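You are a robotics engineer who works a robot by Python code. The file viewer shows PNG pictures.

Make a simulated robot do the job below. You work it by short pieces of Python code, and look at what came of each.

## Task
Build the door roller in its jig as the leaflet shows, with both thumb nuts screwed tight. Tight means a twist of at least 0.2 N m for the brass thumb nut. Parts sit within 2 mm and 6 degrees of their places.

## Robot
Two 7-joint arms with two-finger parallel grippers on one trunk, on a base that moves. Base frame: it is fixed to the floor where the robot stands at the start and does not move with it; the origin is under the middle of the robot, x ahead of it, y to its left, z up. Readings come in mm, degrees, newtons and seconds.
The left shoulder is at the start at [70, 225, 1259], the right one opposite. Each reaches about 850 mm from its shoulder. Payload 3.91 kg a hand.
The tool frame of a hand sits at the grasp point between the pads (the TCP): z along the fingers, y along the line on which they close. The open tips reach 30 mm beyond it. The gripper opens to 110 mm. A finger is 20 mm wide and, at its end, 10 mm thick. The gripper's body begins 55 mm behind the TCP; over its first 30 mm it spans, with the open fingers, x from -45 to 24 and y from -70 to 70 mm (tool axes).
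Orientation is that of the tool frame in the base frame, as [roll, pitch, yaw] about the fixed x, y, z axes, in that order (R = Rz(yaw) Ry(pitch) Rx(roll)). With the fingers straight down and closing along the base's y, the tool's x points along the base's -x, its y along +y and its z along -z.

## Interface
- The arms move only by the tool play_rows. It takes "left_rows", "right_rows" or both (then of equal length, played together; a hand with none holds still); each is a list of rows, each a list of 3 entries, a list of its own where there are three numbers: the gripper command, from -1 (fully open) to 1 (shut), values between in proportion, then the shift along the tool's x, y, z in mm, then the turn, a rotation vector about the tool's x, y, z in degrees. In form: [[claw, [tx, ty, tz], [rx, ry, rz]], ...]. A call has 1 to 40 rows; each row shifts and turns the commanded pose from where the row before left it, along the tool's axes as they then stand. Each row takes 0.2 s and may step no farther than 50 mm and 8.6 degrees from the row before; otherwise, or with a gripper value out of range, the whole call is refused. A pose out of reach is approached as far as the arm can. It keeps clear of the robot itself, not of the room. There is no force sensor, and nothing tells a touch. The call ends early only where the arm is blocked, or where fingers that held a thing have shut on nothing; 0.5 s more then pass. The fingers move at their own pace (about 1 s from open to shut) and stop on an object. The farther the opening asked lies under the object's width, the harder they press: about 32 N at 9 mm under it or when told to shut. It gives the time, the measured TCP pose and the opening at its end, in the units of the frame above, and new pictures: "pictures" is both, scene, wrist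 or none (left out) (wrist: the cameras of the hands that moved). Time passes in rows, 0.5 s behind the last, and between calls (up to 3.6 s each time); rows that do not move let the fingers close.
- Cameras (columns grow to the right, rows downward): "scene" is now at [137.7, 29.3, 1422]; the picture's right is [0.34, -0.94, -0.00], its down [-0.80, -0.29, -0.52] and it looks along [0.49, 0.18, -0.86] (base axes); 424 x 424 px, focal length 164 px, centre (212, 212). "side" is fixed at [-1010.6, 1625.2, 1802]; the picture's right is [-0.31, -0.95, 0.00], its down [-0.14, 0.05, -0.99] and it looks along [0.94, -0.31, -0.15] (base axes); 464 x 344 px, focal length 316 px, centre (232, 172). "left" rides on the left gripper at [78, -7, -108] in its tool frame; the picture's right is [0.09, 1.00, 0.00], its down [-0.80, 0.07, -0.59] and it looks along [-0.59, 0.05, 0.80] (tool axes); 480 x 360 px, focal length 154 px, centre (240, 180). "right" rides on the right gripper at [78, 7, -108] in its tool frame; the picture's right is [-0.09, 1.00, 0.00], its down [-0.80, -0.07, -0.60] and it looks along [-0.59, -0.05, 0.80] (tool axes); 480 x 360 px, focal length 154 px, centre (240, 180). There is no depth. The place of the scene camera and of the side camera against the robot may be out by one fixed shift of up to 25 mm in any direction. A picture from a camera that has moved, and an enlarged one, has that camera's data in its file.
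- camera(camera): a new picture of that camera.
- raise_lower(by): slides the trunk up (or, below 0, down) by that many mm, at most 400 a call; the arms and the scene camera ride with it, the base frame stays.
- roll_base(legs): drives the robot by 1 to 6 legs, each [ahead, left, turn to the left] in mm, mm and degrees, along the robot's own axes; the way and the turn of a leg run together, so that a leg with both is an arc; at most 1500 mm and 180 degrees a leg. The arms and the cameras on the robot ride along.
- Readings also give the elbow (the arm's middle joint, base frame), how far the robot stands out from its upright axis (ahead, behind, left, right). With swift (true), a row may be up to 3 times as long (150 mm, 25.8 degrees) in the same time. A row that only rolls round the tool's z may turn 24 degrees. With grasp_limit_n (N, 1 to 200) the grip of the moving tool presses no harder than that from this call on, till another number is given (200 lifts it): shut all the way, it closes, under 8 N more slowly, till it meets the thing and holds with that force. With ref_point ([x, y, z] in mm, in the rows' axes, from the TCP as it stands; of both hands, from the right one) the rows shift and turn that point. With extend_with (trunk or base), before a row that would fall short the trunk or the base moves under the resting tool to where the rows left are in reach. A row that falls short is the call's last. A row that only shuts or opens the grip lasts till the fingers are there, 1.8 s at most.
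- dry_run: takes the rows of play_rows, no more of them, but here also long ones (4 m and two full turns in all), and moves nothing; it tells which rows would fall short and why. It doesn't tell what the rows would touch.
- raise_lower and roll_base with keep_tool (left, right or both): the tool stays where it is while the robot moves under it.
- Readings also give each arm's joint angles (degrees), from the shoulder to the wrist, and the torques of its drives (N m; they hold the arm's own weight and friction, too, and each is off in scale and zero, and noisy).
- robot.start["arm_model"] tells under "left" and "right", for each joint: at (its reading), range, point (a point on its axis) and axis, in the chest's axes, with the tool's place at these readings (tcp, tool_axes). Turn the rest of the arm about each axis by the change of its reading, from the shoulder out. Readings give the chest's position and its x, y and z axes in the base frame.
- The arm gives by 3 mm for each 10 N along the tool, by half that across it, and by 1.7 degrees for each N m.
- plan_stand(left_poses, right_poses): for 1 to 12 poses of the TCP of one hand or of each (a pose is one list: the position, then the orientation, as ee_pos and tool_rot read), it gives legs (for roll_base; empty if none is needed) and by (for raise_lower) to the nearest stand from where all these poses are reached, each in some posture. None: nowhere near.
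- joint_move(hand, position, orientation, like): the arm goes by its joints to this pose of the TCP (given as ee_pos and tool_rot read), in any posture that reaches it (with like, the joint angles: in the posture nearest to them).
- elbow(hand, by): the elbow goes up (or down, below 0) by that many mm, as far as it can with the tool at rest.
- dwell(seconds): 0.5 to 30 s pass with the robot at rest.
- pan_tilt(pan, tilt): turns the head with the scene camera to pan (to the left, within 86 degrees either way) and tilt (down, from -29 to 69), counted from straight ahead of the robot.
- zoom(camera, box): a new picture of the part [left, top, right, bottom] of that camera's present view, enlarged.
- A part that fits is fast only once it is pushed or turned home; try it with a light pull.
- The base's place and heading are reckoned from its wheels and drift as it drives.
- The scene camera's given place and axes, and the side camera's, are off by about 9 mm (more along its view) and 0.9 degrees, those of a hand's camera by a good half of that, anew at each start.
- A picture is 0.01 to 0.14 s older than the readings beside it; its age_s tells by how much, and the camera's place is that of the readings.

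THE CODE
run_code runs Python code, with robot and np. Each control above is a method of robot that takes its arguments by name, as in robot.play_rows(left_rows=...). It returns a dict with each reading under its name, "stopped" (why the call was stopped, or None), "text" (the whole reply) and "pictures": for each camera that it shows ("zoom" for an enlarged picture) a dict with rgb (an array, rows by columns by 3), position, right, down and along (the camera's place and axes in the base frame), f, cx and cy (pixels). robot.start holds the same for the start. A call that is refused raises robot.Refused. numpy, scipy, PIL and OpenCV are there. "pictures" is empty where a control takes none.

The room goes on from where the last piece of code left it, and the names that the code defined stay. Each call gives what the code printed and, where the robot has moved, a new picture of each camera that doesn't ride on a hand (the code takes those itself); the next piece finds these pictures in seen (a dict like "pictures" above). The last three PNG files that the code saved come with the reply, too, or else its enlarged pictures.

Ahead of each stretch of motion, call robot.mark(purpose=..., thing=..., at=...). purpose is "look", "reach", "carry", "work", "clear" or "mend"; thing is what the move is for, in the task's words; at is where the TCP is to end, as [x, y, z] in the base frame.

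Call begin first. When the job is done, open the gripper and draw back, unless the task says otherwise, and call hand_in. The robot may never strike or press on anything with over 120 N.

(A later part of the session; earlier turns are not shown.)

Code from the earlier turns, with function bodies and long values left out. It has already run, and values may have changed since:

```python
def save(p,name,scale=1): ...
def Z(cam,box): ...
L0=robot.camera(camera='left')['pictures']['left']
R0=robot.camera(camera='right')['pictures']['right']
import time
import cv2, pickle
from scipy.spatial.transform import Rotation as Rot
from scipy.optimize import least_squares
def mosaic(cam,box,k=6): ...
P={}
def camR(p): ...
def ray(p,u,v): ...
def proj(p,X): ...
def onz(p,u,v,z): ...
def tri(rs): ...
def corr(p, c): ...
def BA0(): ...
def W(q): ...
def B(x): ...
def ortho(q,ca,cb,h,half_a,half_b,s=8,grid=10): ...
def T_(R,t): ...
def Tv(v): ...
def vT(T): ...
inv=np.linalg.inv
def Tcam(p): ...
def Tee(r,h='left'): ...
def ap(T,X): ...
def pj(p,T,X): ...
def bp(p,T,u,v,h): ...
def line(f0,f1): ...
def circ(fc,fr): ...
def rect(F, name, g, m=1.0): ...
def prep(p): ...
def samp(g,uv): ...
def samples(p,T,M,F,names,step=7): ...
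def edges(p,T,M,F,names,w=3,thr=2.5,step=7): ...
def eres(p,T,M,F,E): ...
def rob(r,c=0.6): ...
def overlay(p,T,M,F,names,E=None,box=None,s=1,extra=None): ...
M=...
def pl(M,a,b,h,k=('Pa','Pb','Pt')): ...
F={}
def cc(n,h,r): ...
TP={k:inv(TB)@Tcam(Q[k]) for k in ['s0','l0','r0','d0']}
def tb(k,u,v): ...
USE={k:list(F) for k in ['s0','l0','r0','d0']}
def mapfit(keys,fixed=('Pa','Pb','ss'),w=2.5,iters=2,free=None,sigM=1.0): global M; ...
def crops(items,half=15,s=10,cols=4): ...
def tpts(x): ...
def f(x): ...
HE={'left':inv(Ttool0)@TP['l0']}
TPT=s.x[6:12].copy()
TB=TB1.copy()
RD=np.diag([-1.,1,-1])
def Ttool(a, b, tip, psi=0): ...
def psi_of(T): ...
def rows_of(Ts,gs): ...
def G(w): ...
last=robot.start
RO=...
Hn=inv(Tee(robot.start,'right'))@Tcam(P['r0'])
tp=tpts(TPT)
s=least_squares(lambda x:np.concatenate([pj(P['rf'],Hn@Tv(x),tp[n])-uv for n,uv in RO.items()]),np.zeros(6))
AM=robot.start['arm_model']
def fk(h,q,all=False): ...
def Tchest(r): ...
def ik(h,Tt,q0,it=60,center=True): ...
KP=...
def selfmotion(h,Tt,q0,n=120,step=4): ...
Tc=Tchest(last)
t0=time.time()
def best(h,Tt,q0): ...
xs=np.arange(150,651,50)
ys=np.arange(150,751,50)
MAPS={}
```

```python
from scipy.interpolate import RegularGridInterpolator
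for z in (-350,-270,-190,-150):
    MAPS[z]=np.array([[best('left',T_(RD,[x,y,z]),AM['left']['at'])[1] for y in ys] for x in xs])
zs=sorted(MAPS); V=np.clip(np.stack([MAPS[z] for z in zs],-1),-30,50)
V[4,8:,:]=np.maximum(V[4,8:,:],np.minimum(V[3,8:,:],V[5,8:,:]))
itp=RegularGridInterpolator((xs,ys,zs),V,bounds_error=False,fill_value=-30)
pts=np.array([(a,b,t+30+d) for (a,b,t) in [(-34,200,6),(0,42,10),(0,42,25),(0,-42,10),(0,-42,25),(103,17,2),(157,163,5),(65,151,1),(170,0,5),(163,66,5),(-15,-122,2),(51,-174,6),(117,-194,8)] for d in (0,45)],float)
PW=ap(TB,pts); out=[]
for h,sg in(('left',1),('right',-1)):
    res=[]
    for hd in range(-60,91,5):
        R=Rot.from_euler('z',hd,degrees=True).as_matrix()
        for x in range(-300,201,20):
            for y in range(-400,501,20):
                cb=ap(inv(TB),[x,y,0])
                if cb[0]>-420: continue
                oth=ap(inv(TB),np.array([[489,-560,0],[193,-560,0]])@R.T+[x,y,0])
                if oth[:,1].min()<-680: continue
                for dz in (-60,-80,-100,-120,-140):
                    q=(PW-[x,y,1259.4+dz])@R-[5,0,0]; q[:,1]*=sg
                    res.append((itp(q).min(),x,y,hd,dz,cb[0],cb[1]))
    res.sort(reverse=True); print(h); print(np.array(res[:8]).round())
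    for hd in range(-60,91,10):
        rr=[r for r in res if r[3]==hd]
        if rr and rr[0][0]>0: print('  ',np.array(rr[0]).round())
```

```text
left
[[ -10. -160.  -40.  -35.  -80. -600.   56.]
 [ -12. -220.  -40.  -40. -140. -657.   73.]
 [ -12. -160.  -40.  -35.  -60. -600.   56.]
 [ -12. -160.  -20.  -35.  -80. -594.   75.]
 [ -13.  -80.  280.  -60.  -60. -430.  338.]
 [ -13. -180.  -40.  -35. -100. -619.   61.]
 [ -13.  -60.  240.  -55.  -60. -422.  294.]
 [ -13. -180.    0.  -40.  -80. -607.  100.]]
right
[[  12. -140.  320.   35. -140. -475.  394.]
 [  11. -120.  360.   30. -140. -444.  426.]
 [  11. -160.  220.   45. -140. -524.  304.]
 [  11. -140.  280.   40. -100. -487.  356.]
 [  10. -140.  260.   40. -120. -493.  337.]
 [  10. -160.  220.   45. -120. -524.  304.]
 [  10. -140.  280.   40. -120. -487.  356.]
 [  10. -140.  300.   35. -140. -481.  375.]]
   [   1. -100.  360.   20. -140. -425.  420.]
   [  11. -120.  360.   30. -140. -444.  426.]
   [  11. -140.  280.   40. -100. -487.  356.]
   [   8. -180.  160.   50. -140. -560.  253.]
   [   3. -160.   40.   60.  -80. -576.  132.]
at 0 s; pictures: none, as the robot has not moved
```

```python
KP.update(n1=(163,66,5),studLn=(0,42,32),studRn=(0,-42,32),hang=(33,0,8),w1=(117,-135,8),bushLhi=(-34,200,60),covP=(7,0,25))
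for (x,y,hd,dz) in [(-140,290,38,-130),(-125,330,33,-130)]:
    Tc=T_(Rot.from_euler('z',hd,degrees=True).as_matrix(),[x,y,1259.4+dz])@T_(np.eye(3),[5,0,0])
    print(x,y,hd,dz)
    for n,k in KP.items():
        q,m=best('right',inv(Tc)@TB@Ttool(*k,0),AM['right']['at'])
        print('   ',n,q.round(0),round(m),'psi range',round(q[6]-172),round(q[6]+172))
S0=robot.camera(camera='scene')['pictures']['scene']; S0['cam']='scene'
print('leaflet top left',tri([(TP['s0'][:3,3],(lambda d:d/np.linalg.norm(d))(bp(S0,TP['s0'],242.5,108.2,0)-TP['s0'][:3,3])),tb('df',35/3,217/3)]))
print('table left near corner',bp(S0,TP['s0'],86,241,-14))
save(S0,'a.png',2.5)
```

```text
-140 290 38 -130
    bushL [-31. 118.  20. 128. -65.  11. 164.] 16 psi range -8 336
    studL [  2. 120. -26. 116. -57.  18. 135.] 27 psi range -37 307
    studR [ 13. 120. -41. 107. -58.  21. 120.] 26 psi range -52 292
    studRhi [ 16. 126. -36. 107. -64.  29. 118.] 20 psi range -54 290
    whF [-29. 120.  -0.  90. -57.  26. 127.] 27 psi range -45 299
    red [-53. 134.  27.  82. -58.  29. 142.] 13 psi range -30 314
    cov [-37. 123.  17. 106. -60.  19. 148.] 24 psi range -24 320
    n2 [-48. 129.   6.  70. -50.  39. 125.] 18 psi range -47 297
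    whN [ 20. 120. -53.  97. -56.  24. 107.] 27 psi range -65 279
    bushR [-10. 116. -33.  74. -53.  36. 102.] 31 psi range -70 274
    w2 [-43. 123. -25.  57. -27.  55. 119.] 23 psi range -53 291
    n1 [-49. 129.  16.  77. -56.  33. 130.] 17 psi range -42 302
    studLn [  5. 122. -25. 116. -59.  21. 134.] 25 psi range -38 306
    studRn [ 13. 123. -39. 107. -58.  24. 120.] 24 psi range -52 292
    hang [ -3. 119. -24. 105. -57.  22. 127.] 27 psi range -45 299
    w1 [-36. 118.  -9.  64. -54.  40. 106.] 29 psi range -66 278
    bushLhi [-18. 122.  17. 130. -67.  21. 164.] 14 psi range -8 336
    covP [  8. 122. -31. 111. -58.  22. 127.] 25 psi range -45 299
-125 330 33 -130
    bushL [-34. 114.  26. 130. -70.   9. 159.] 14 psi range -13 331
    studL [ -0. 121. -23. 116. -56.  19. 131.] 26 psi range -41 303
    studR [  7. 121. -36. 106. -55.  22. 117.] 26 psi range -55 289
    studRhi [ 12. 127. -33. 106. -63.  30. 115.] 20 psi range -57 287
    whF [-32. 121.   4.  90. -58.  26. 123.] 26 psi range -49 295
    red [-53. 136.  28.  85. -58.  28. 140.] 11 psi range -32 312
    cov [-37. 124.  18. 108. -59.  18. 145.] 23 psi range -27 317
    n2 [-50. 130.  10.  70. -52.  38. 122.] 16 psi range -50 294
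    whN [ 12. 119. -47.  95. -55.  25. 104.] 28 psi range -68 276
    bushR [-19. 117. -26.  72. -52.  38. 100.] 30 psi range -72 272
    w2 [-49. 127. -24.  55. -20.  57. 123.] 17 psi range -49 295
    n1 [-49. 131.  17.  78. -55.  32. 129.] 16 psi range -43 301
    studLn [  4. 122. -23. 116. -60.  21. 130.] 24 psi range -42 302
    studRn [ 10. 122. -35. 106. -59.  24. 116.] 25 psi range -56 288
    hang [ -7. 121. -21. 105. -55.  23. 124.] 26 psi range -48 296
    w1 [-41. 121.  -6.  63. -51.  43. 105.] 25 psi range -67 277
    bushLhi [-18. 120.  19. 132. -69.  20. 161.] 12 psi range -11 333
    covP [  4. 121. -28. 110. -58.  22. 123.] 26 psi range -49 295
leaflet top left (array([403.7 , -36.33, 250.28]), [np.float64(0.634271968205272), np.float64(0.6342719682053242)])
table left near corner [-89.27 564.56 -14.  ]
at 0 s; pictures: a.png
```

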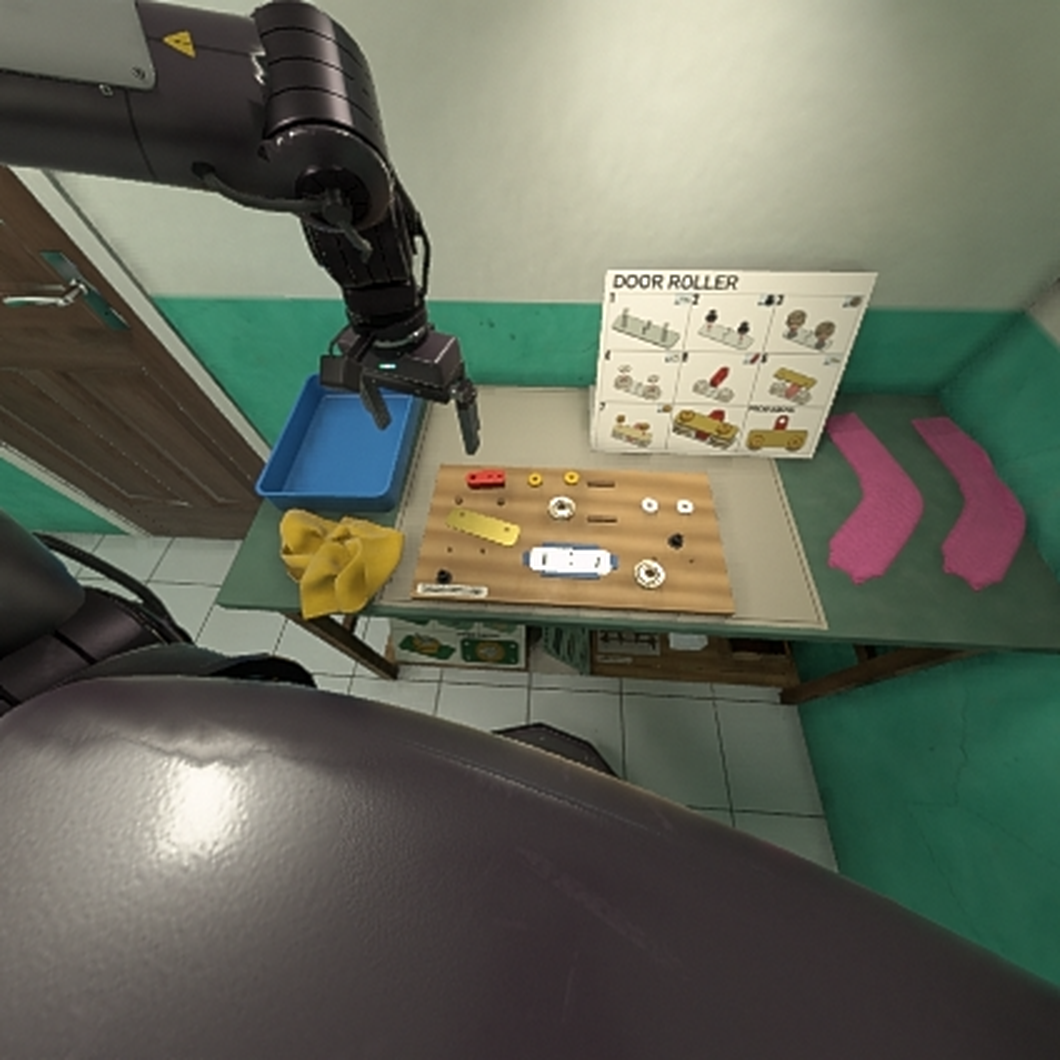

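```python
th=np.radians(38.2); Vm=np.array([[np.sin(th),-(1-np.cos(th))],[1-np.cos(th),np.sin(th)]])/th
leg=np.linalg.solve(Vm,[-141,295]); print(leg)
for s_ in (.25,.5,.75,1):
    t=th*s_; c=np.array([[np.sin(t),-(1-np.cos(t))],[1-np.cos(t),np.sin(t)]])/th@leg+[0,-5]
    hand=Rot.from_euler('z',t).apply([489,-483,1090])+[*c,0]; print(ap(inv(TB),[*c,0])[:2],ap(inv(TB),hand))
robot.mark(purpose='reach',thing='door roller parts (stand where the right arm reaches the jig and all parts)',at=[float(hand[0]),float(hand[1]),960.0])
r=robot.roll_base(legs=[[float(leg[0]),float(leg[1]),38.2]]); print(r['stopped'],r['text'])
if not r['stopped']:
    r=robot.raise_lower(by=-130); print(r['stopped'],r['text'])
    robot.mark(purpose='look',thing='jig',at=[float(v) for v in r['right_ee_pos']])
    r=robot.pan_tilt(pan=-60,tilt=40); print(r['text'])
last=r
```

```text
[-37.4  330.99]
[-428.2   124.93] [  -6.58 -418.2   257.12]
[-433.62  207.93] [  72.16 -257.67  257.23]
[-452.75  288.88] [123.17 -86.31 257.34]
[-485.04  365.54] [145.04  91.15 257.44]
None clock: 2.7
left_ee_pos: [20.5, 769.9, 1098.4]
left_tool_rot: [-180.0, 0.0, -141.8]
left_width: 109.9
left_joint angles: [-29.0, 130.9, 34.3, 118.8, -69.9, 29.1, 146.3]
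left_joint torques: [7.38, 5.99, 7.0, -3.56, 0.14, 0.14, 0.05]
left_elbow: [-269.7, 751.2, 1429.3]
right_ee_pos: [548.9, 210.0, 1091.4]
right_tool_rot: [180.0, -0.1, -141.7]
right_width: 109.9
right_joint angles: [-34.1, 129.4, 17.1, 82.0, -70.6, 34.7, 105.9]
right_joint torques: [11.02, 8.72, 6.49, -5.69, -0.02, -0.01, -0.07]
right_elbow: [296.7, 53.9, 1410.5]
trunk travel left (down, up): [-754.0, 186.0]
robot x, y, heading: [-140.9, 290.1, 38.2]
stands out: [535.0, 265.0, 525.0, 557.0]
chest position: [-134.6, 292.3, 1258.7]
chest axes: [[0.7855, 0.6188, -0.0035], [-0.6188, 0.7855, -0.0004], [0.0025, 0.0024, 1.0]]
head pan, tilt: [20.0, 58.7]
None clock: 4.9
left_ee_pos: [21.8, 768.0, 968.6]
left_tool_rot: [179.9, 0.0, -141.9]
left_width: 109.9
left_joint angles: [-29.1, 130.7, 34.4, 118.9, -70.0, 29.0, 146.3]
left_joint torques: [7.22, 5.72, 6.64, -3.59, 0.13, 0.05, 0.1]
left_elbow: [-265.8, 751.9, 1300.5]
right_ee_pos: [548.2, 208.0, 960.9]
right_tool_rot: [179.9, -0.1, -141.8]
right_width: 109.9
right_joint angles: [-34.1, 129.4, 17.1, 82.0, -70.6, 34.7, 105.9]
right_joint torques: [11.4, 9.79, 7.17, -5.57, 0.02, -0.02, -0.03]
right_elbow: [297.5, 51.5, 1283.7]
trunk travel left (down, up): [-624.0, 316.0]
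robot x, y, heading: [-140.9, 290.1, 38.2]
stands out: [535.0, 265.0, 525.0, 558.0]
chest position: [-133.5, 291.8, 1130.2]
chest axes: [[0.7857, 0.6186, -0.0033], [-0.6186, 0.7857, 0.0005], [0.0029, 0.0016, 1.0]]
head pan, tilt: [20.0, 58.7]
clock: 6.8
left_ee_pos: [21.8, 768.5, 967.1]
left_tool_rot: [179.9, 0.0, -141.9]
left_width: 109.9
left_joint angles: [-29.3, 130.9, 34.5, 118.7, -69.8, 29.0, 146.3]
left_joint torques: [7.52, 5.81, 6.88, -3.36, 0.02, 0.11, 0.05]
left_elbow: [-267.8, 752.5, 1299.8]
right_ee_pos: [548.0, 209.1, 959.1]
right_tool_rot: [179.9, -0.1, -141.8]
right_width: 109.9
right_joint angles: [-34.3, 129.4, 17.2, 82.0, -70.5, 34.7, 106.0]
right_joint torques: [11.61, 9.56, 6.91, -5.44, -0.06, 0.0, -0.06]
right_elbow: [298.7, 55.7, 1280.9]
trunk travel left (down, up): [-624.0, 316.0]
robot x, y, heading: [-140.9, 290.1, 38.2]
stands out: [535.0, 265.0, 524.0, 558.0]
chest position: [-133.1, 291.9, 1130.1]
chest axes: [[0.7857, 0.6186, -0.0037], [-0.6186, 0.7857, 0.0007], [0.0033, 0.0017, 1.0]]
head pan, tilt: [-60.0, 40.1]
at 7 s; pictures: scene, side
```

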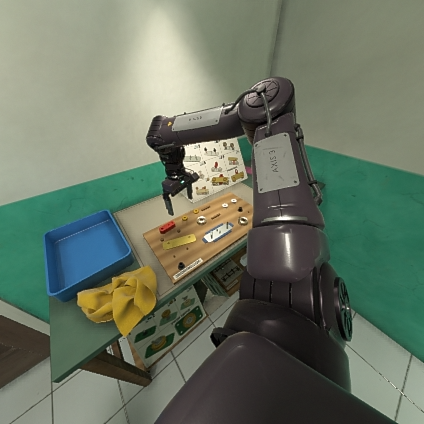

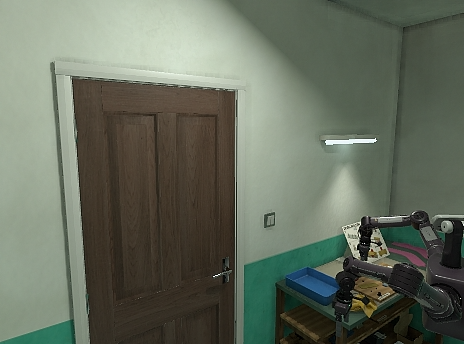

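```python
src3=r'''
def hull_mask(p,T,sets,dil=6):
    m=np.zeros(p['rgb'].shape[:2],np.uint8)
    for Xs in sets:
        uv=pj(p,T,np.array(Xs,float)); cv2.fillConvexPoly(m,cv2.convexHull(np.clip(uv,-2e4,2e4).astype(np.int32)),1)
    return cv2.dilate(m,np.ones((2*dil+1,2*dil+1),np.uint8))>0
def boxpts(x,y,z): return [(a,b,c) for a in x for b in y for c in z]
def grip_sets(w):
    S=[boxpts((-45,24),(-70,70),(-55,-85))]
    for sg in (1,-1):
        S.append(boxpts((-10,10),(sg*w/2,sg*(w/2+10)),(30,5))); S.append(boxpts((-11,11),(sg*w/2,sg*(w/2+16)),(10,-60)))
    return S
def cyl(a,b,r,h0,h1):
    t=np.linspace(0,2*np.pi,24,endpoint=False); return [(a+r*np.cos(u),b+r*np.sin(u),h) for u in t for h in (h0,h1)]
def grad(p):
    if 'gx' not in p:
        g=cv2.GaussianBlur(prep(p),(0,0),1.2); p['gx']=cv2.Sobel(g,cv2.CV_32F,1,0)/8; p['gy']=cv2.Sobel(g,cv2.CV_32F,0,1)/8
    return p['gx'],p['gy']
def coarse(p,T,names,rng=4,st=.5,MM=None,FF=None,zr=None):
    MM=MM or M; FF=FF or F
    S=samples(p,T,MM,FF,names,14); Xs=np.concatenate([FF[n]['fn'](MM,S[n][0]) for n in S]); nn=np.concatenate([S[n][2] for n in S])
    gx,gy=grad(p); H,Wd=gx.shape[:2]; g=np.arange(-rng,rng+.01,st); gz=g if zr is None else np.arange(-zr,zr+.01,st); D=np.stack(np.meshgrid(g,g,gz,indexing='ij'),-1).reshape(-1,3); sc=[]
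    for ch in np.array_split(D,max(1,len(D)//300)):
        uv=pj(p,T,Xs[None]-ch[:,None]); u=np.clip(uv[...,0].astype(int),0,Wd-1); v=np.clip(uv[...,1].astype(int),0,H-1)
        d=gx[v,u]*nn[None,:,0,None]+gy[v,u]*nn[None,:,1,None]; sc.append(np.minimum(np.sqrt((d**2).mean(-1)),8).mean(1))
    sc=np.concatenate(sc); return D[sc.argmax()]
def locate(p,T,names,rng=3,st=.4,ws=(7,4,2.5,2),srot=.3):
    T=T.copy()
    if rng: T[:3,3]+=coarse(p,T,names,rng,st)
    T0=T.copy(); x=np.zeros(6)
    for w in ws:
        E=edges(p,T0@Tv(x),M,F,names,w)
        s=least_squares(lambda x:np.r_[rob(eres(p,T0@Tv(x),M,F,E),max(.5,w/4))/.5,x[:3]/3,x[3:]/srot],x,diff_step=None,x_scale=[1,1,1,.2,.2,.2]); x=s.x
    T=T0@Tv(x); e=eres(p,T,M,F,E)
    return T,(len(e),round(float(np.median(np.abs(e))),2))
'''
open('lib3.py','w').write(src3); exec(src3)
def shot(k,r,box=(0,0,480,240)):
    p=mosaic('right',box); p['r']=r; p['mask']=hull_mask(p,HE['right'],grip_sets(r['right_width'])); P[k]=p; return p
p=shot('r1',last)
T0=inv(TB)@Tee(last,'right')@HE['right']
t0=time.time(); TP['r1'],q=locate(p,T0,list(F),rng=9,st=.75); print(q,time.time()-t0,vT(TP['r1']@inv(HE['right'])),vT(T0@inv(HE['right'])))
overlay(p,TP['r1'],M,F,list(F),s=.6).save('a.png')
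P['s1']=mosaic('scene',[135,170,276,311]); 
dS=inv(inv(TB)@Tcam(P['s0']))@TP['s0']; T0=inv(TB)@Tcam(P['s1'])@dS
TP['s1'],q=locate(P['s1'],T0,list(F),rng=24,st=1.5,ws=(5,3,2,1.5)); print(q,vT(inv(T0)@TP['s1']))
overlay(P['s1'],TP['s1'],M,F,list(F),s=1.6).save('b.png')
```

```text
(915, 0.42) 3.628075361251831 [146.69  80.54 125.96 -32.38 177.06   0.05] [ 149.75   85.89  126.54   33.05 -176.85   -0.17]
tile mismatch scene 1 0 0.30000000000001137 0.0 983.3 983.3
tile mismatch scene 1 1 0.0 -0.30000000000001137 984.6 983.3
(771, 0.14) [ 7.47 -6.88  3.49  0.04  0.3   0.41]
at 7 s; pictures: a.png, b.png
```

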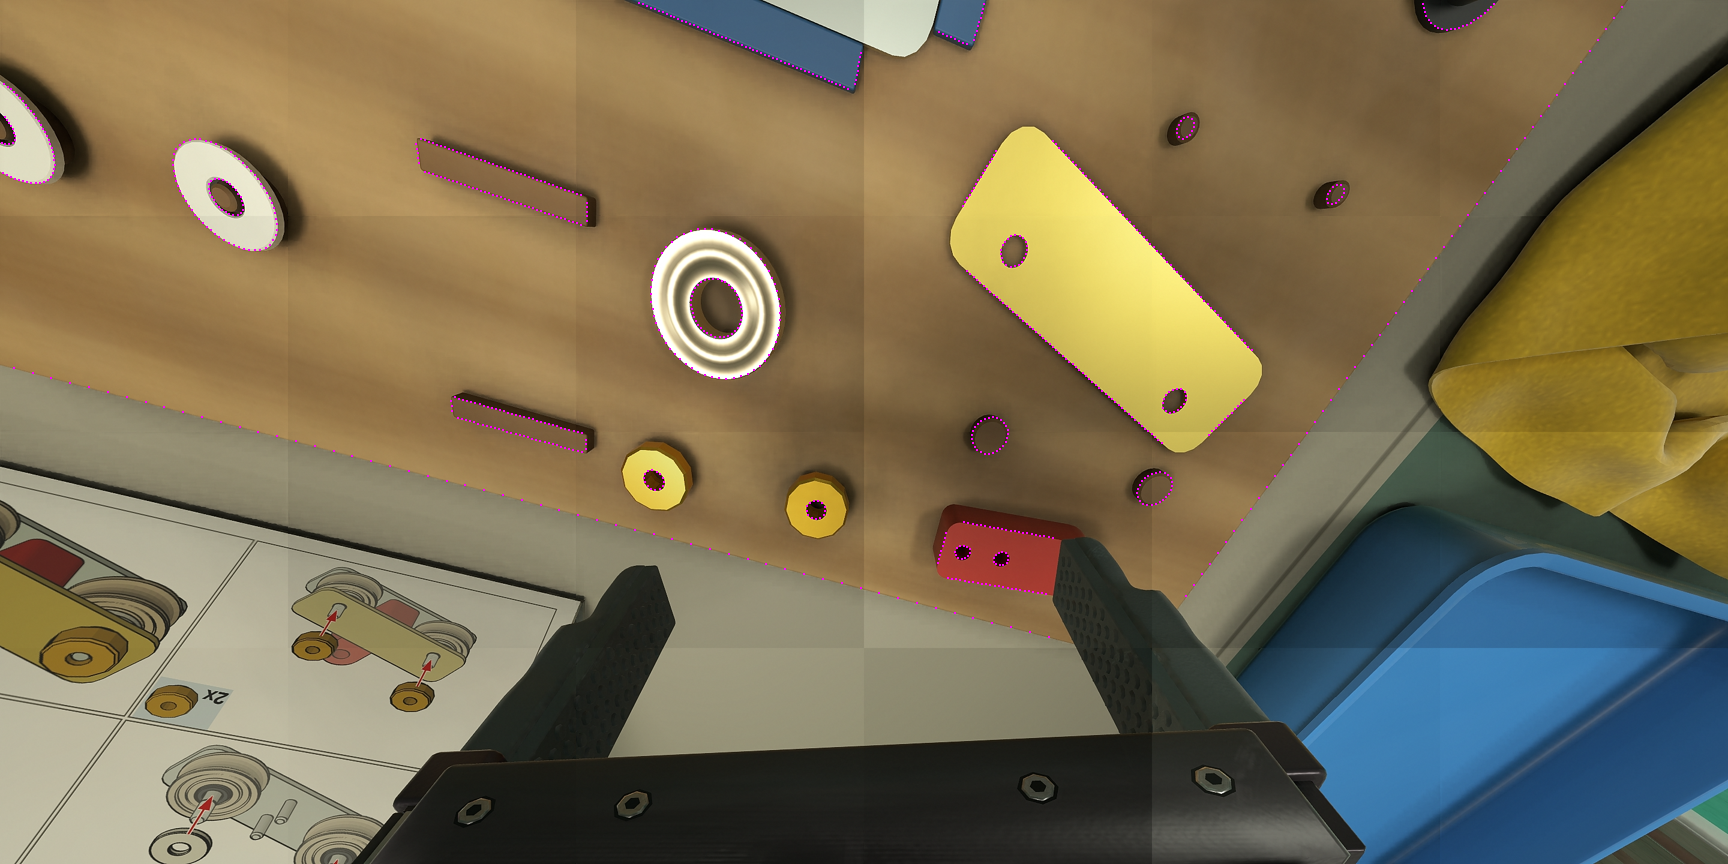

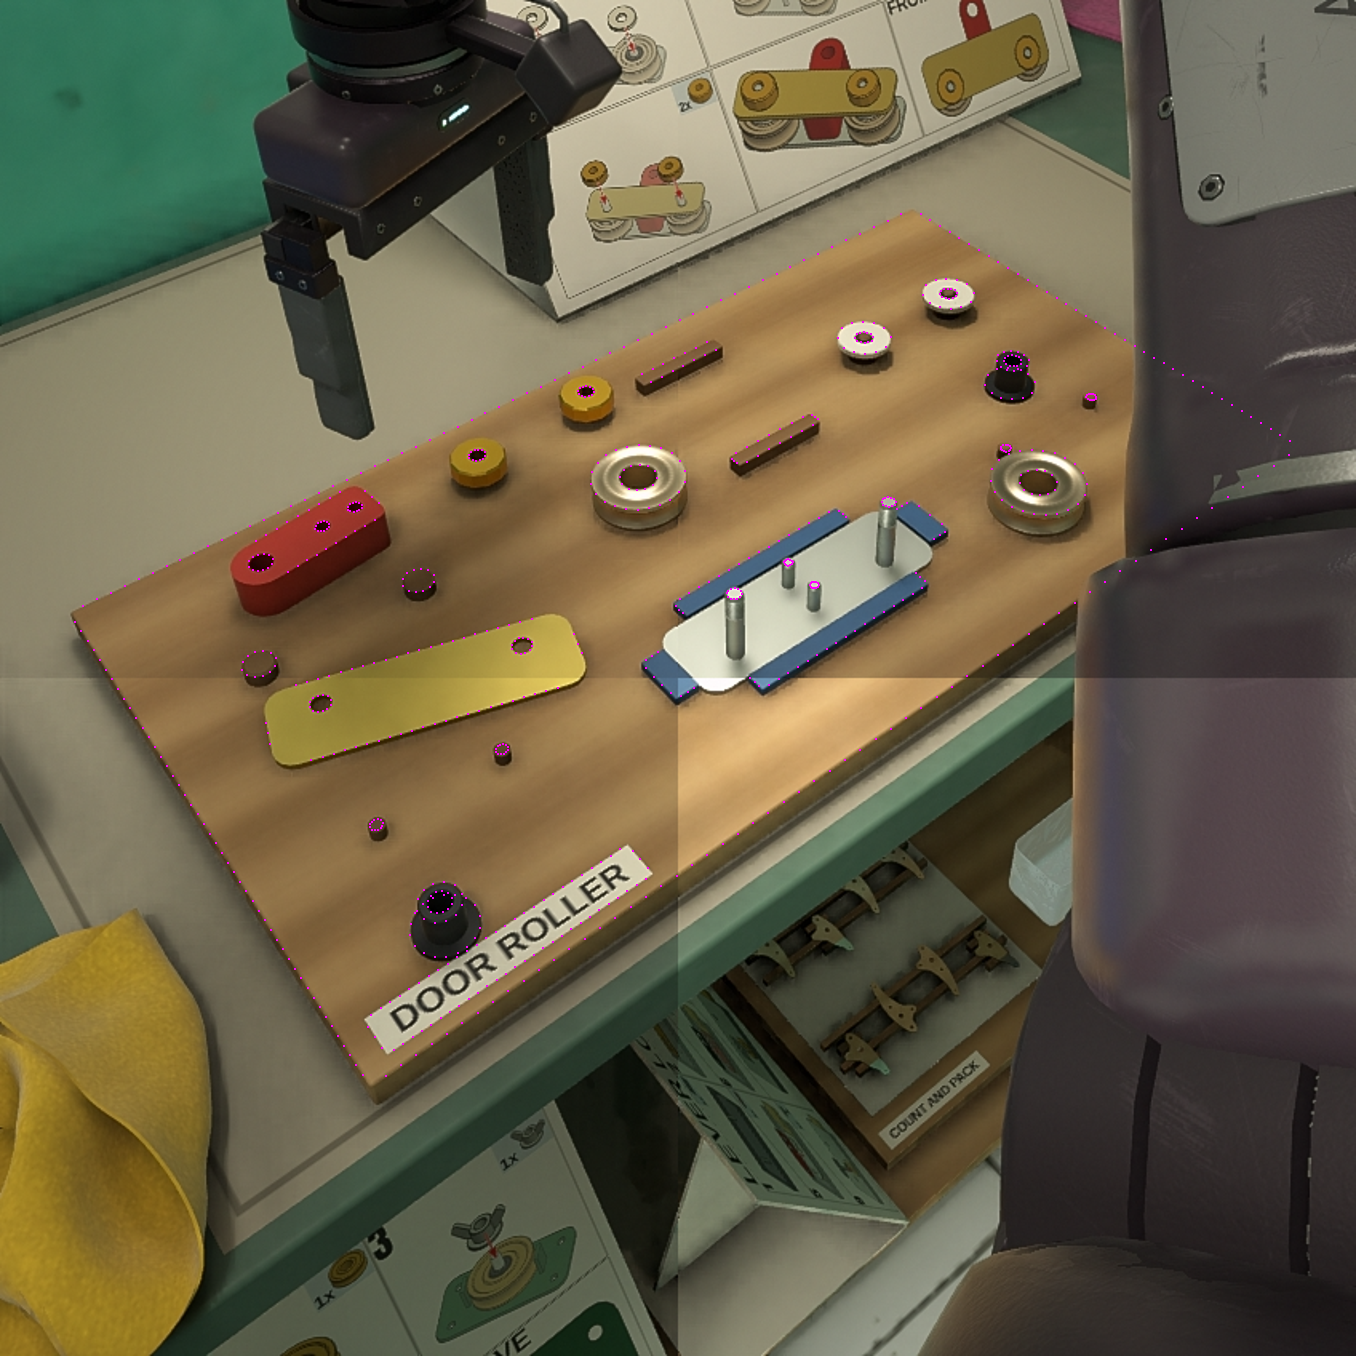

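```python
USE['r1']=list(F); USE['s1']=list(F)
KEYS=['s0','l0','r0','d0','r1','s1']
mapfit(KEYS,iters=4,sigM=.5)
print({k:round(v,2) for k,v in M.items()})
def tilt_of(T): return np.degrees(T[:2,2])   # lean of the fingers toward +a, +b
def show(T): return 'a %.2f b %.2f tip %.2f psi %.2f lean %s'%(*ap(T,[0,0,30]),psi_of(T),tilt_of(T))
Tt=TP['r1']@inv(HE['right']); print(show(Tt)); print(show(inv(TB)@Tee(last,'right')))
tp=tpts(TPT)
overlay(P['s1'],TP['s1'],M,F,[],box=(150,40,400,290),s=5,extra=ap(Tt,np.array(list(tp.values())))).save('a.png')
overlay(P['r1'],TP['r1'],M,F,list(F),box=(980,340,1880,1040),s=1.7).save('b.png')
```

```text
{'s0': (903, 0.21), 'l0': (923, 0.19), 'r0': (315, 0.13), 'd0': (646, 0.14), 'r1': (737, 0.12), 's1': (831, 0.14)}
{'ba0': -67.59, 'ba1': 201.17, 'bb0': -248.83, 'bb1': 248.92, 'la0': -61.84, 'la1': -45.79, 'lb0': 129.62, 'lb1': 239.42, 'lh': 0.67, 'jh': 5.17, 'jfa0': 28.0, 'jfa1': 37.38, 'jna0': -23.33, 'jna1': -13.0, 'jb0': -46.17, 'jb1': 46.18, 'ja0': -5.05, 'ja1': 19.24, 'jl0': 64.7, 'jl1': 76.42, 'jr0': -76.18, 'jr1': -64.7, 'Pa': 0, 'Pb': 0, 'Pt': 0.02, 'ph': 3.3, 'pa0': -13.06, 'pa1': 27.01, 'pbw': 63.87, 'ss': 41.9, 'sh': 39.22, 'sr': 2.96, 'pinh': 17.03, 'pinr': 1.88, 'pinNa': -1.0, 'pinFa': 16.01, 'bushh': 17.97, 'bushro': 7.93, 'bushri': 4.36, 'flh': 3.48, 'flr': 12.41, 'bushL_a': -33.87, 'bushL_b': 200.15, 'bushR_a': 51.03, 'bushR_b': -173.5, 'whh': 13.87, 'whri': 8.49, 'whro': 21.58, 'whh2': 14.32, 'whF_a': 102.93, 'whF_b': 16.58, 'whN_a': -14.82, 'whN_b': -122.2, 'wh': 12.13, 'wro': 13.45, 'wri': 4.5, 'w1_a': 116.72, 'w1_b': -134.55, 'w2_a': 116.74, 'w2_b': -194.38, 'nh': 13.6, 'nri': 4.08, 'n1_a': 162.99, 'n1_b': 65.88, 'n2_a': 169.49, 'n2_b': 0.27, 'rh': 20.48, 'r_a': 160.77, 'r_b': 129.36, 'r_t': 96.33, 'rs': 16.94, 'rs2':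 47.83, 'rr': 3.24, 'rR': 5.12, 'rw': 12.99, 're': -9.03, 'ch': 3.39, 'c_a': 71.97, 'c_b': 148.51, 'c_t': 162.3, 'cr': 4.45, 'bar_h': 8.04, 'b1a0': 84.94, 'b1a1': 92.82, 'bb_0': -77.79, 'bb_1': -28.0, 'b2a0': 160.77, 'b2a1': 168.59, 'g1_a': 17.27, 'g1_b': 199.46, 'gh': 5.95, 'g2_a': 17.3, 'g2_b': 144.2, 'g3_a': 16.57, 'g3_b': -134.7, 'g4_a': 16.54, 'g4_b': -194.29, 'G1_a': 116.65, 'G1_b': 199.39, 'Gh': 6.62, 'G2_a': 116.66, 'G2_b': 124.66, 'gr': 2.52, 'Gr': 6.97}
a 146.74 b 80.56 tip 95.82 psi 20.72 lean [-0.05  0.02]
a 149.69 b 85.93 tip 96.54 psi 21.17 lean [-0.11  0.09]
at 7 s; pictures: a.png, b.png
```

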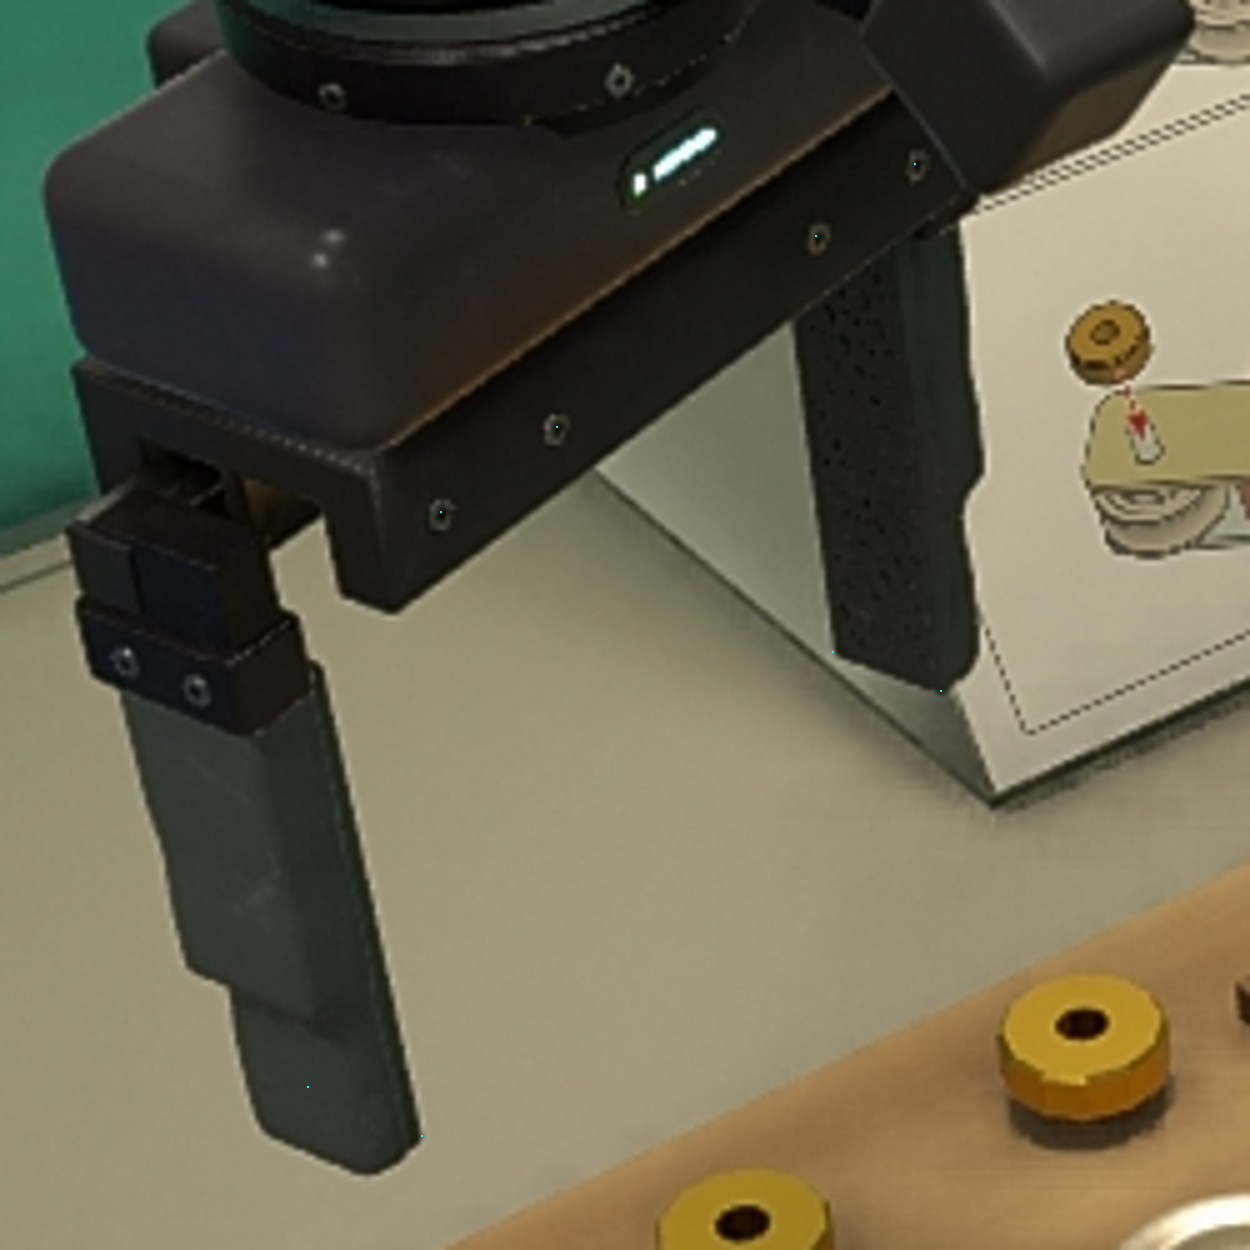

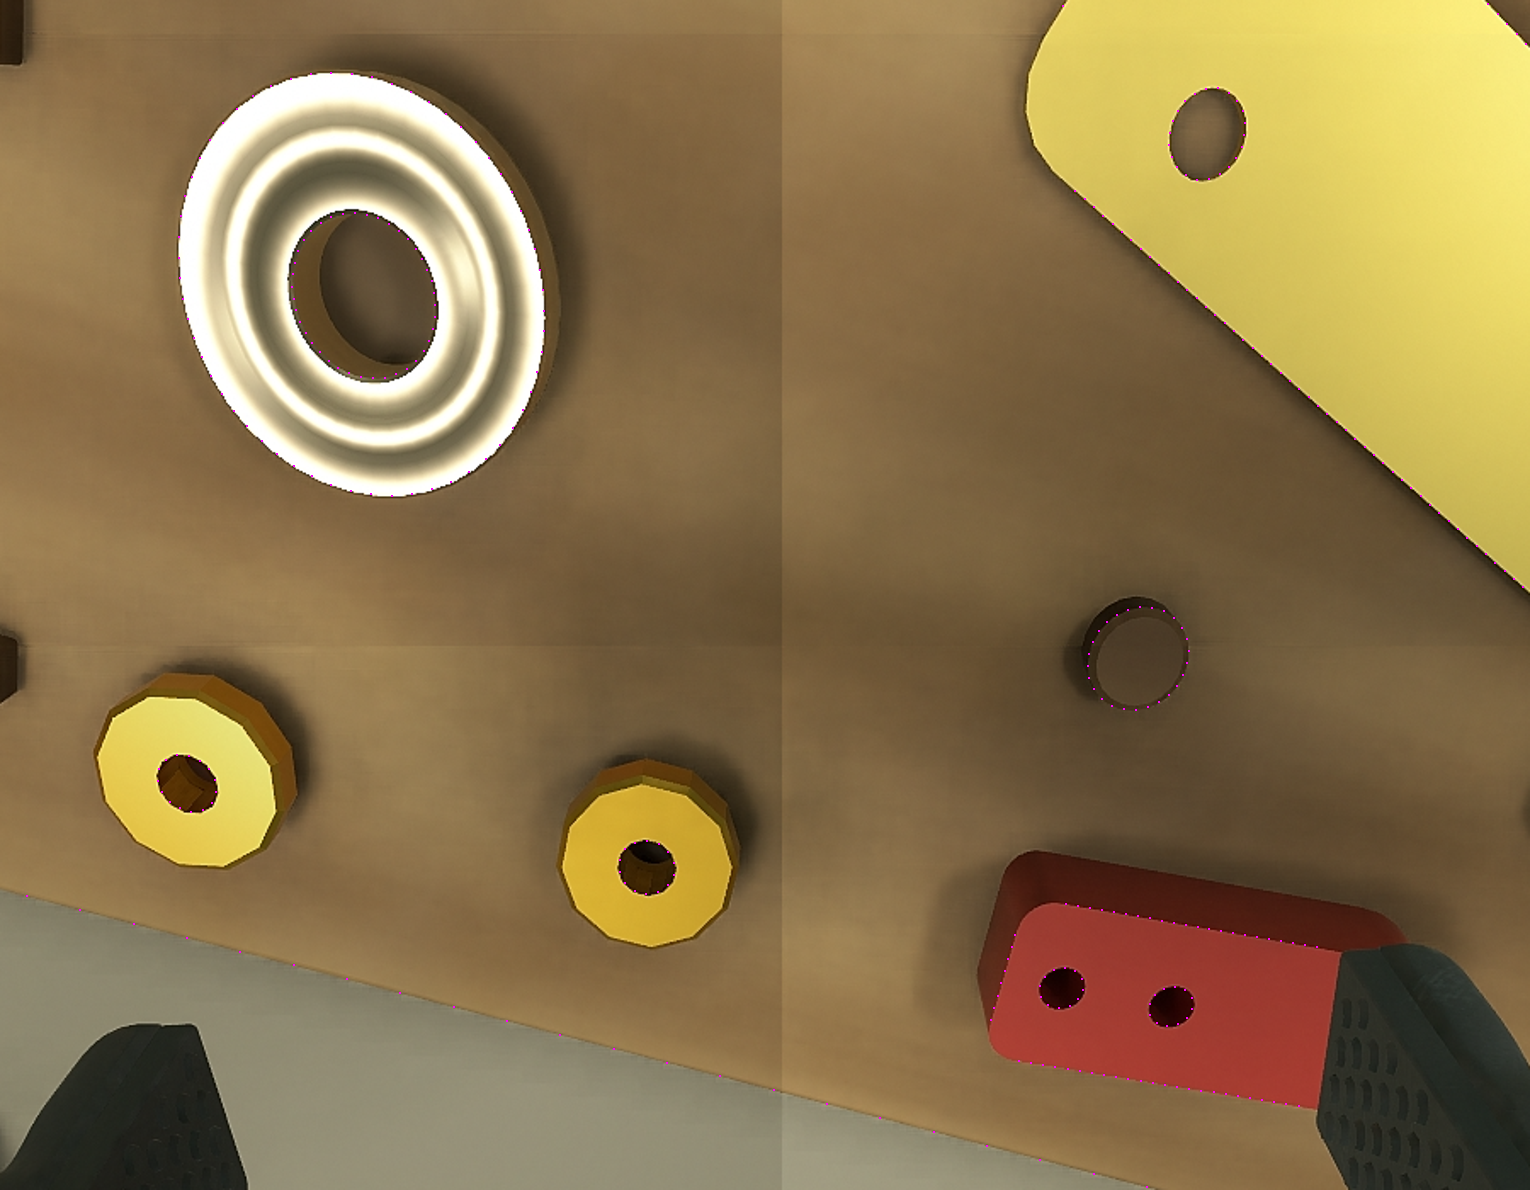

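```python
src4=r'''
def dense(pts,rad):
    pts=[np.array(p,float) for p in pts]; out=[pts[0]]
    def seg(p):
        n=max(1,int(np.linalg.norm(p-out[-1])/.1)); a=out[-1].copy(); out.extend(a+(p-a)*k/n for k in range(1,n+1))
    for i in range(1,len(pts)-1):
        p=pts[i]; u=pts[i-1]-p; v=pts[i+1]-p; lu,lv=np.linalg.norm(u),np.linalg.norm(v)
        ri,ro=rad[i-1]
        A=p+u/max(lu,1e-9)*min(ri,lu if i==1 else lu/2); Bq=p+v/max(lv,1e-9)*min(ro,lv if i==len(pts)-2 else lv/2)
        seg(A); out.extend((1-t)**2*A+2*t*(1-t)*p+t*t*Bq for t in np.linspace(0,1,300)[1:])
    seg(pts[-1]); return np.array(out)
def plan(T0,pts,dpsi=0,rad=None,vmax=36,acc=9,rot=(0,1),vend=0,lean=(0,0)):
    # T0: tool pose now (board frame); pts: fingertip waypoints; the hand is levelled and turned by dpsi on the way
    p0=ap(T0,[0,0,30]); D=dense([p0]+list(pts),rad or [(20,20)]*len(pts))
    if len(D)<200: D=np.stack([np.interp(np.linspace(0,1,200),np.linspace(0,1,len(D)),D[:,k]) for k in range(3)],-1)
    s=np.r_[0,np.cumsum(np.linalg.norm(np.diff(D,axis=0),axis=1)+1e-9)]; u=np.clip((s/s[-1]-rot[0])/(rot[1]-rot[0]),0,1); u=u*u*(3-2*u)
    e=np.r_[0,np.cumsum(np.hypot(np.diff(s),np.diff(u)*abs(dpsi)*vmax/8.3))]; L=e[-1]
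    for n in range(1,200):
        v=np.minimum(np.minimum((np.arange(n)+.6)*acc,(np.arange(n)[::-1]+.6)*acc),vmax)
        if v.sum()>=L: break
    c=np.cumsum(v)*L/v.sum(); ps0=psi_of(T0)
    Rl=Rot.from_matrix(T0[:3,:3]@(Rot.from_euler('z',ps0,degrees=True).as_matrix()@RD).T).as_rotvec(); Re=np.radians([lean[1],-lean[0],0]); Ts=[T0]
    for x in c:
        p=np.array([np.interp(x,e,D[:,k]) for k in range(3)]); uu=np.interp(x,e,u)
        R=Rot.from_rotvec(Rl*(1-uu)+Re*uu).as_matrix()@Rot.from_euler('z',ps0+dpsi*uu,degrees=True).as_matrix()@RD
        Ts.append(T_(R,p-R@[0,0,30]))
    return Ts
LOG=[]
def play(rows,**kw):
    global last,CMD,grip
    r=robot.play_rows(right_rows=rows,**kw); last=r
    for g,t,v in rows: CMD=CMD@Tv(np.r_[t,v]); grip=g
    LOG.append((rows,r,CMD.copy()))
    print('t',r['clock'],'rows',len(rows),'stopped',r['stopped'],'width',r['right_width'],'q',r['right_joint angles'],'tau',r['right_joint torques'])
    if r['stopped'] or not r['text'].startswith('clock'): print(r['text'][:400])
    return r
def look(k,names=None,rng=3,hide=(),box=(0,0,480,240),T0=None):
    global CUR
    p=shot(k,last,box); Tr=inv(TB)@Tee(last,'right')
    if hide: p['mask']|=hull_mask(p,HE['right'],hide)
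    USE[k]=list(names or ACT)
    TP[k],q=locate(p,(Tr if T0 is None else T0)@HE['right'],USE[k],rng=rng); CUR=TP[k]@inv(HE['right']); p['cmd']=CMD.copy()
    print(k,'fit',q); print('  seen',show(CUR)); print('  read',show(Tr)); print('  cmd ',show(CMD))
    for n in('gx','gy'): p.pop(n,None)
    return p
def mark(purpose,thing,T): robot.mark(purpose=purpose,thing=thing,at=[float(v) for v in (TB@T)[:3,3]])
def wrap(d): return (d+180)%360-180
'''
open('lib4.py','w').write(src4); exec(src4)
CUR=TP['r1']@inv(HE['right']); CMD=CUR.copy(); ACT=list(F); grip=-1
v=vT(Tee(last,'right')@inv(CUR)); Rz_=Rot.from_euler('z',v[5],degrees=True).as_matrix(); TB=T_(Rz_,np.array([548.3,209.0,959.8])-Rz_@CUR[:3,3]); print(vT(TB))
a,b=M['bushL_a'],M['bushL_b']
Ts=plan(CUR,[(a,b,62),(a,b,28)],dpsi=20-psi_of(CUR),rad=[(70,26)]); n=len(Ts)-1
rows=rows_of(Ts,[G(34)]*n); print(n,robot.dry_run(right_rows=rows)['text'])
mark('reach','first black bush',Ts[-1]); play(rows)
p=look('r2'); overlay(p,TP['r2'],M,F,ACT,s=.6).save('a.png')
```

```text
[432.51  88.08 833.98   0.     0.    17.48]
11 every row is in reach
t 9.9 rows 11 stopped None width 33.8 q [-23.5, 120.6, 18.2, 130.0, -65.3, 15.8, 145.1] tau [7.75, 7.22, 7.04, -2.85, -0.17, 0.07, -0.02]
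r2 fit (824, 0.18)
  seen a -33.61 b 201.17 tip 29.39 psi 20.21 lean [ 0.01 -0.05]
  read a -33.07 b 201.33 tip 29.12 psi 20.12 lean [-0.22  0.03]
  cmd  a -33.87 b 200.15 tip 28.00 psi 20.00 lean [0. 0.]
at 10 s; pictures: scene, side, a.png
```

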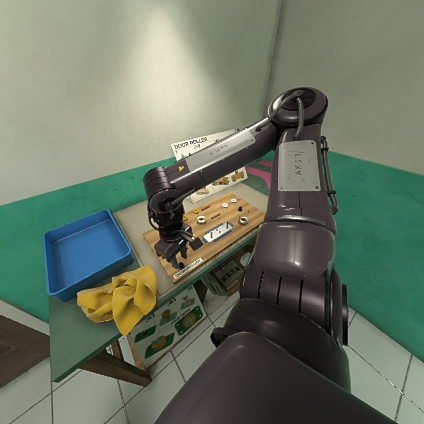

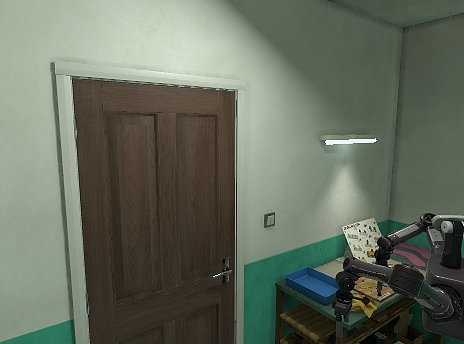

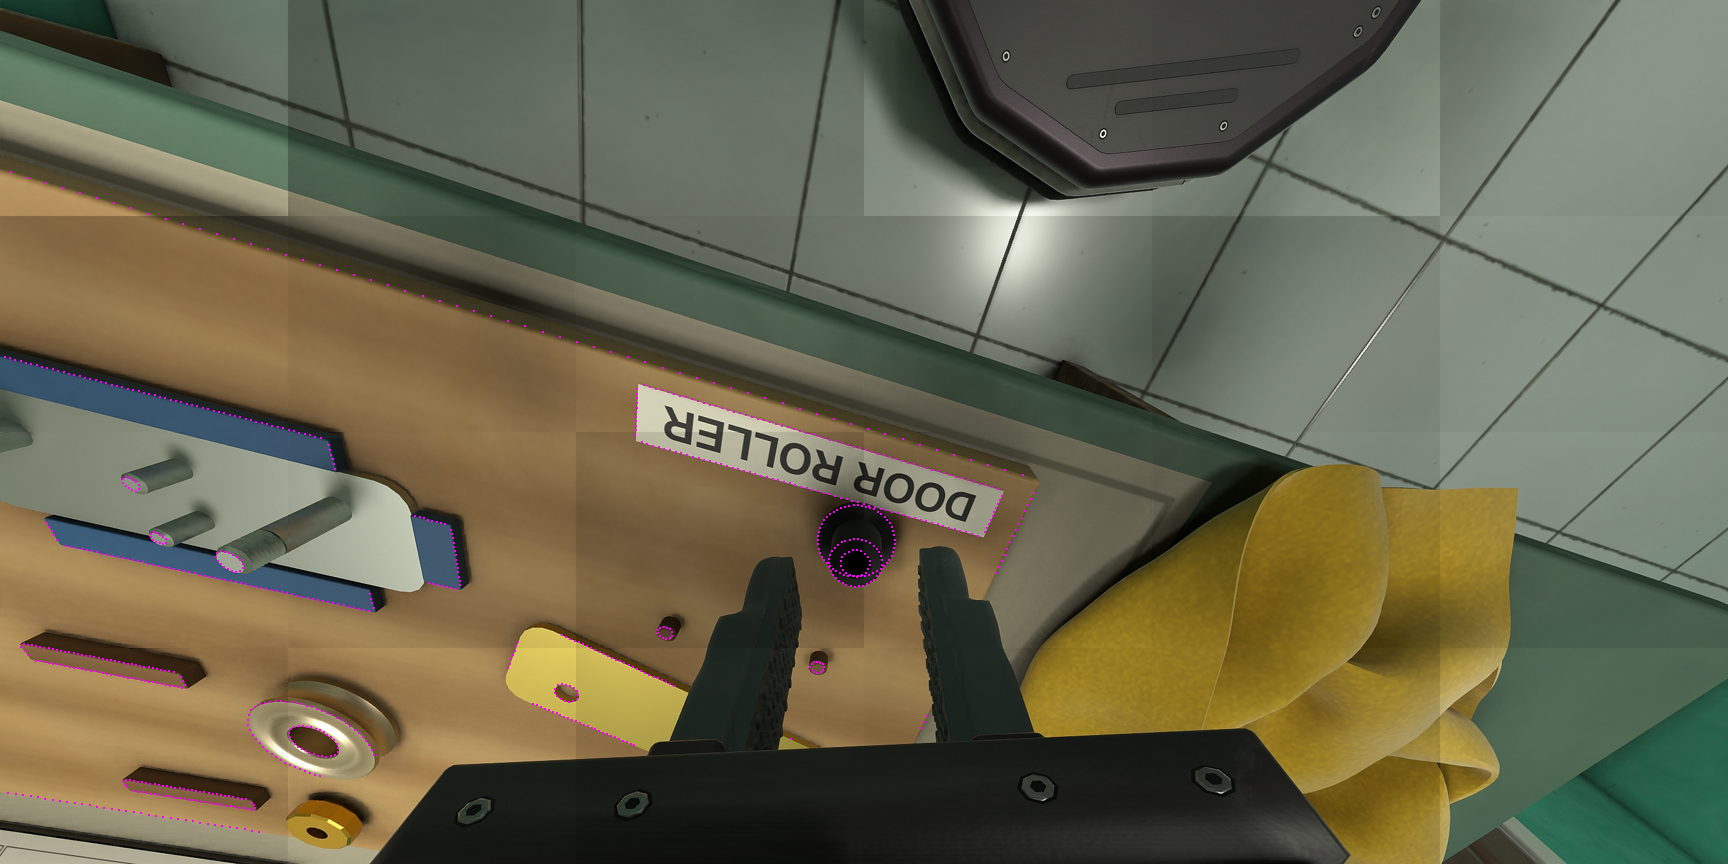

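```python
KEYS.append('r2'); mapfit(KEYS,iters=3,sigM=.5); CUR=TP['r2']@inv(HE['right']); print(show(CUR),{k:round(M[k],2) for k in M if k.startswith(('bush','fl','sh','jh','lh','ch'))})
a,b=M['bushL_a'],M['bushL_b']
Ts=plan(CUR,[(a,b,20),(a,b,6.5)],dpsi=0,rad=[(5,5)],vmax=10,acc=4,rot=(0,.6))
rows=rows_of(Ts,[G(34)]*(len(Ts)-1))+[[1,[0,0,0],[0,0,0]]]
mark('reach','first black bush',Ts[-1]); play(rows)
ACT=[n for n in ACT if not n.startswith('bushL')]
p=look('r3'); CB=(1130,700,1730,1260)
overlay(p,TP['r3'],M,F,list(F),box=CB,s=2).save('a.png')
```

```text
{'s0': (908, 0.22), 'l0': (925, 0.21), 'r0': (318, 0.13), 'd0': (643, 0.15), 'r1': (745, 0.13), 's1': (833, 0.14), 'r2': (702, 0.12)}
a -33.67 b 201.07 tip 29.38 psi 20.21 lean [ 0.02 -0.04] {'lh': 0.62, 'jh': 5.07, 'sh': 39.33, 'bushh': 17.86, 'bushro': 7.95, 'bushri': 4.42, 'flh': 3.43, 'flr': 12.43, 'bushL_a': -33.94, 'bushL_b': 200.05, 'bushR_a': 51.14, 'bushR_b': -173.58, 'ch': 3.35}
t 11.7 rows 6 stopped None width 14.9 q [-27.5, 120.6, 17.3, 129.4, -62.6, 12.3, 144.8] tau [7.77, 7.24, 6.8, -2.96, -0.1, 0.02, -0.06]
r3 fit (695, 0.11)
  seen a -34.57 b 199.41 tip 6.28 psi 20.22 lean [-0.11 -0.13]
  read a -35.30 b 199.38 tip 6.82 psi 20.12 lean [-0.32 -0.01]
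  cmd  a -34.15 b 199.14 tip 5.12 psi 20.00 lean [-0.02  0.04]
at 12 s; pictures: scene, side, a.png
```

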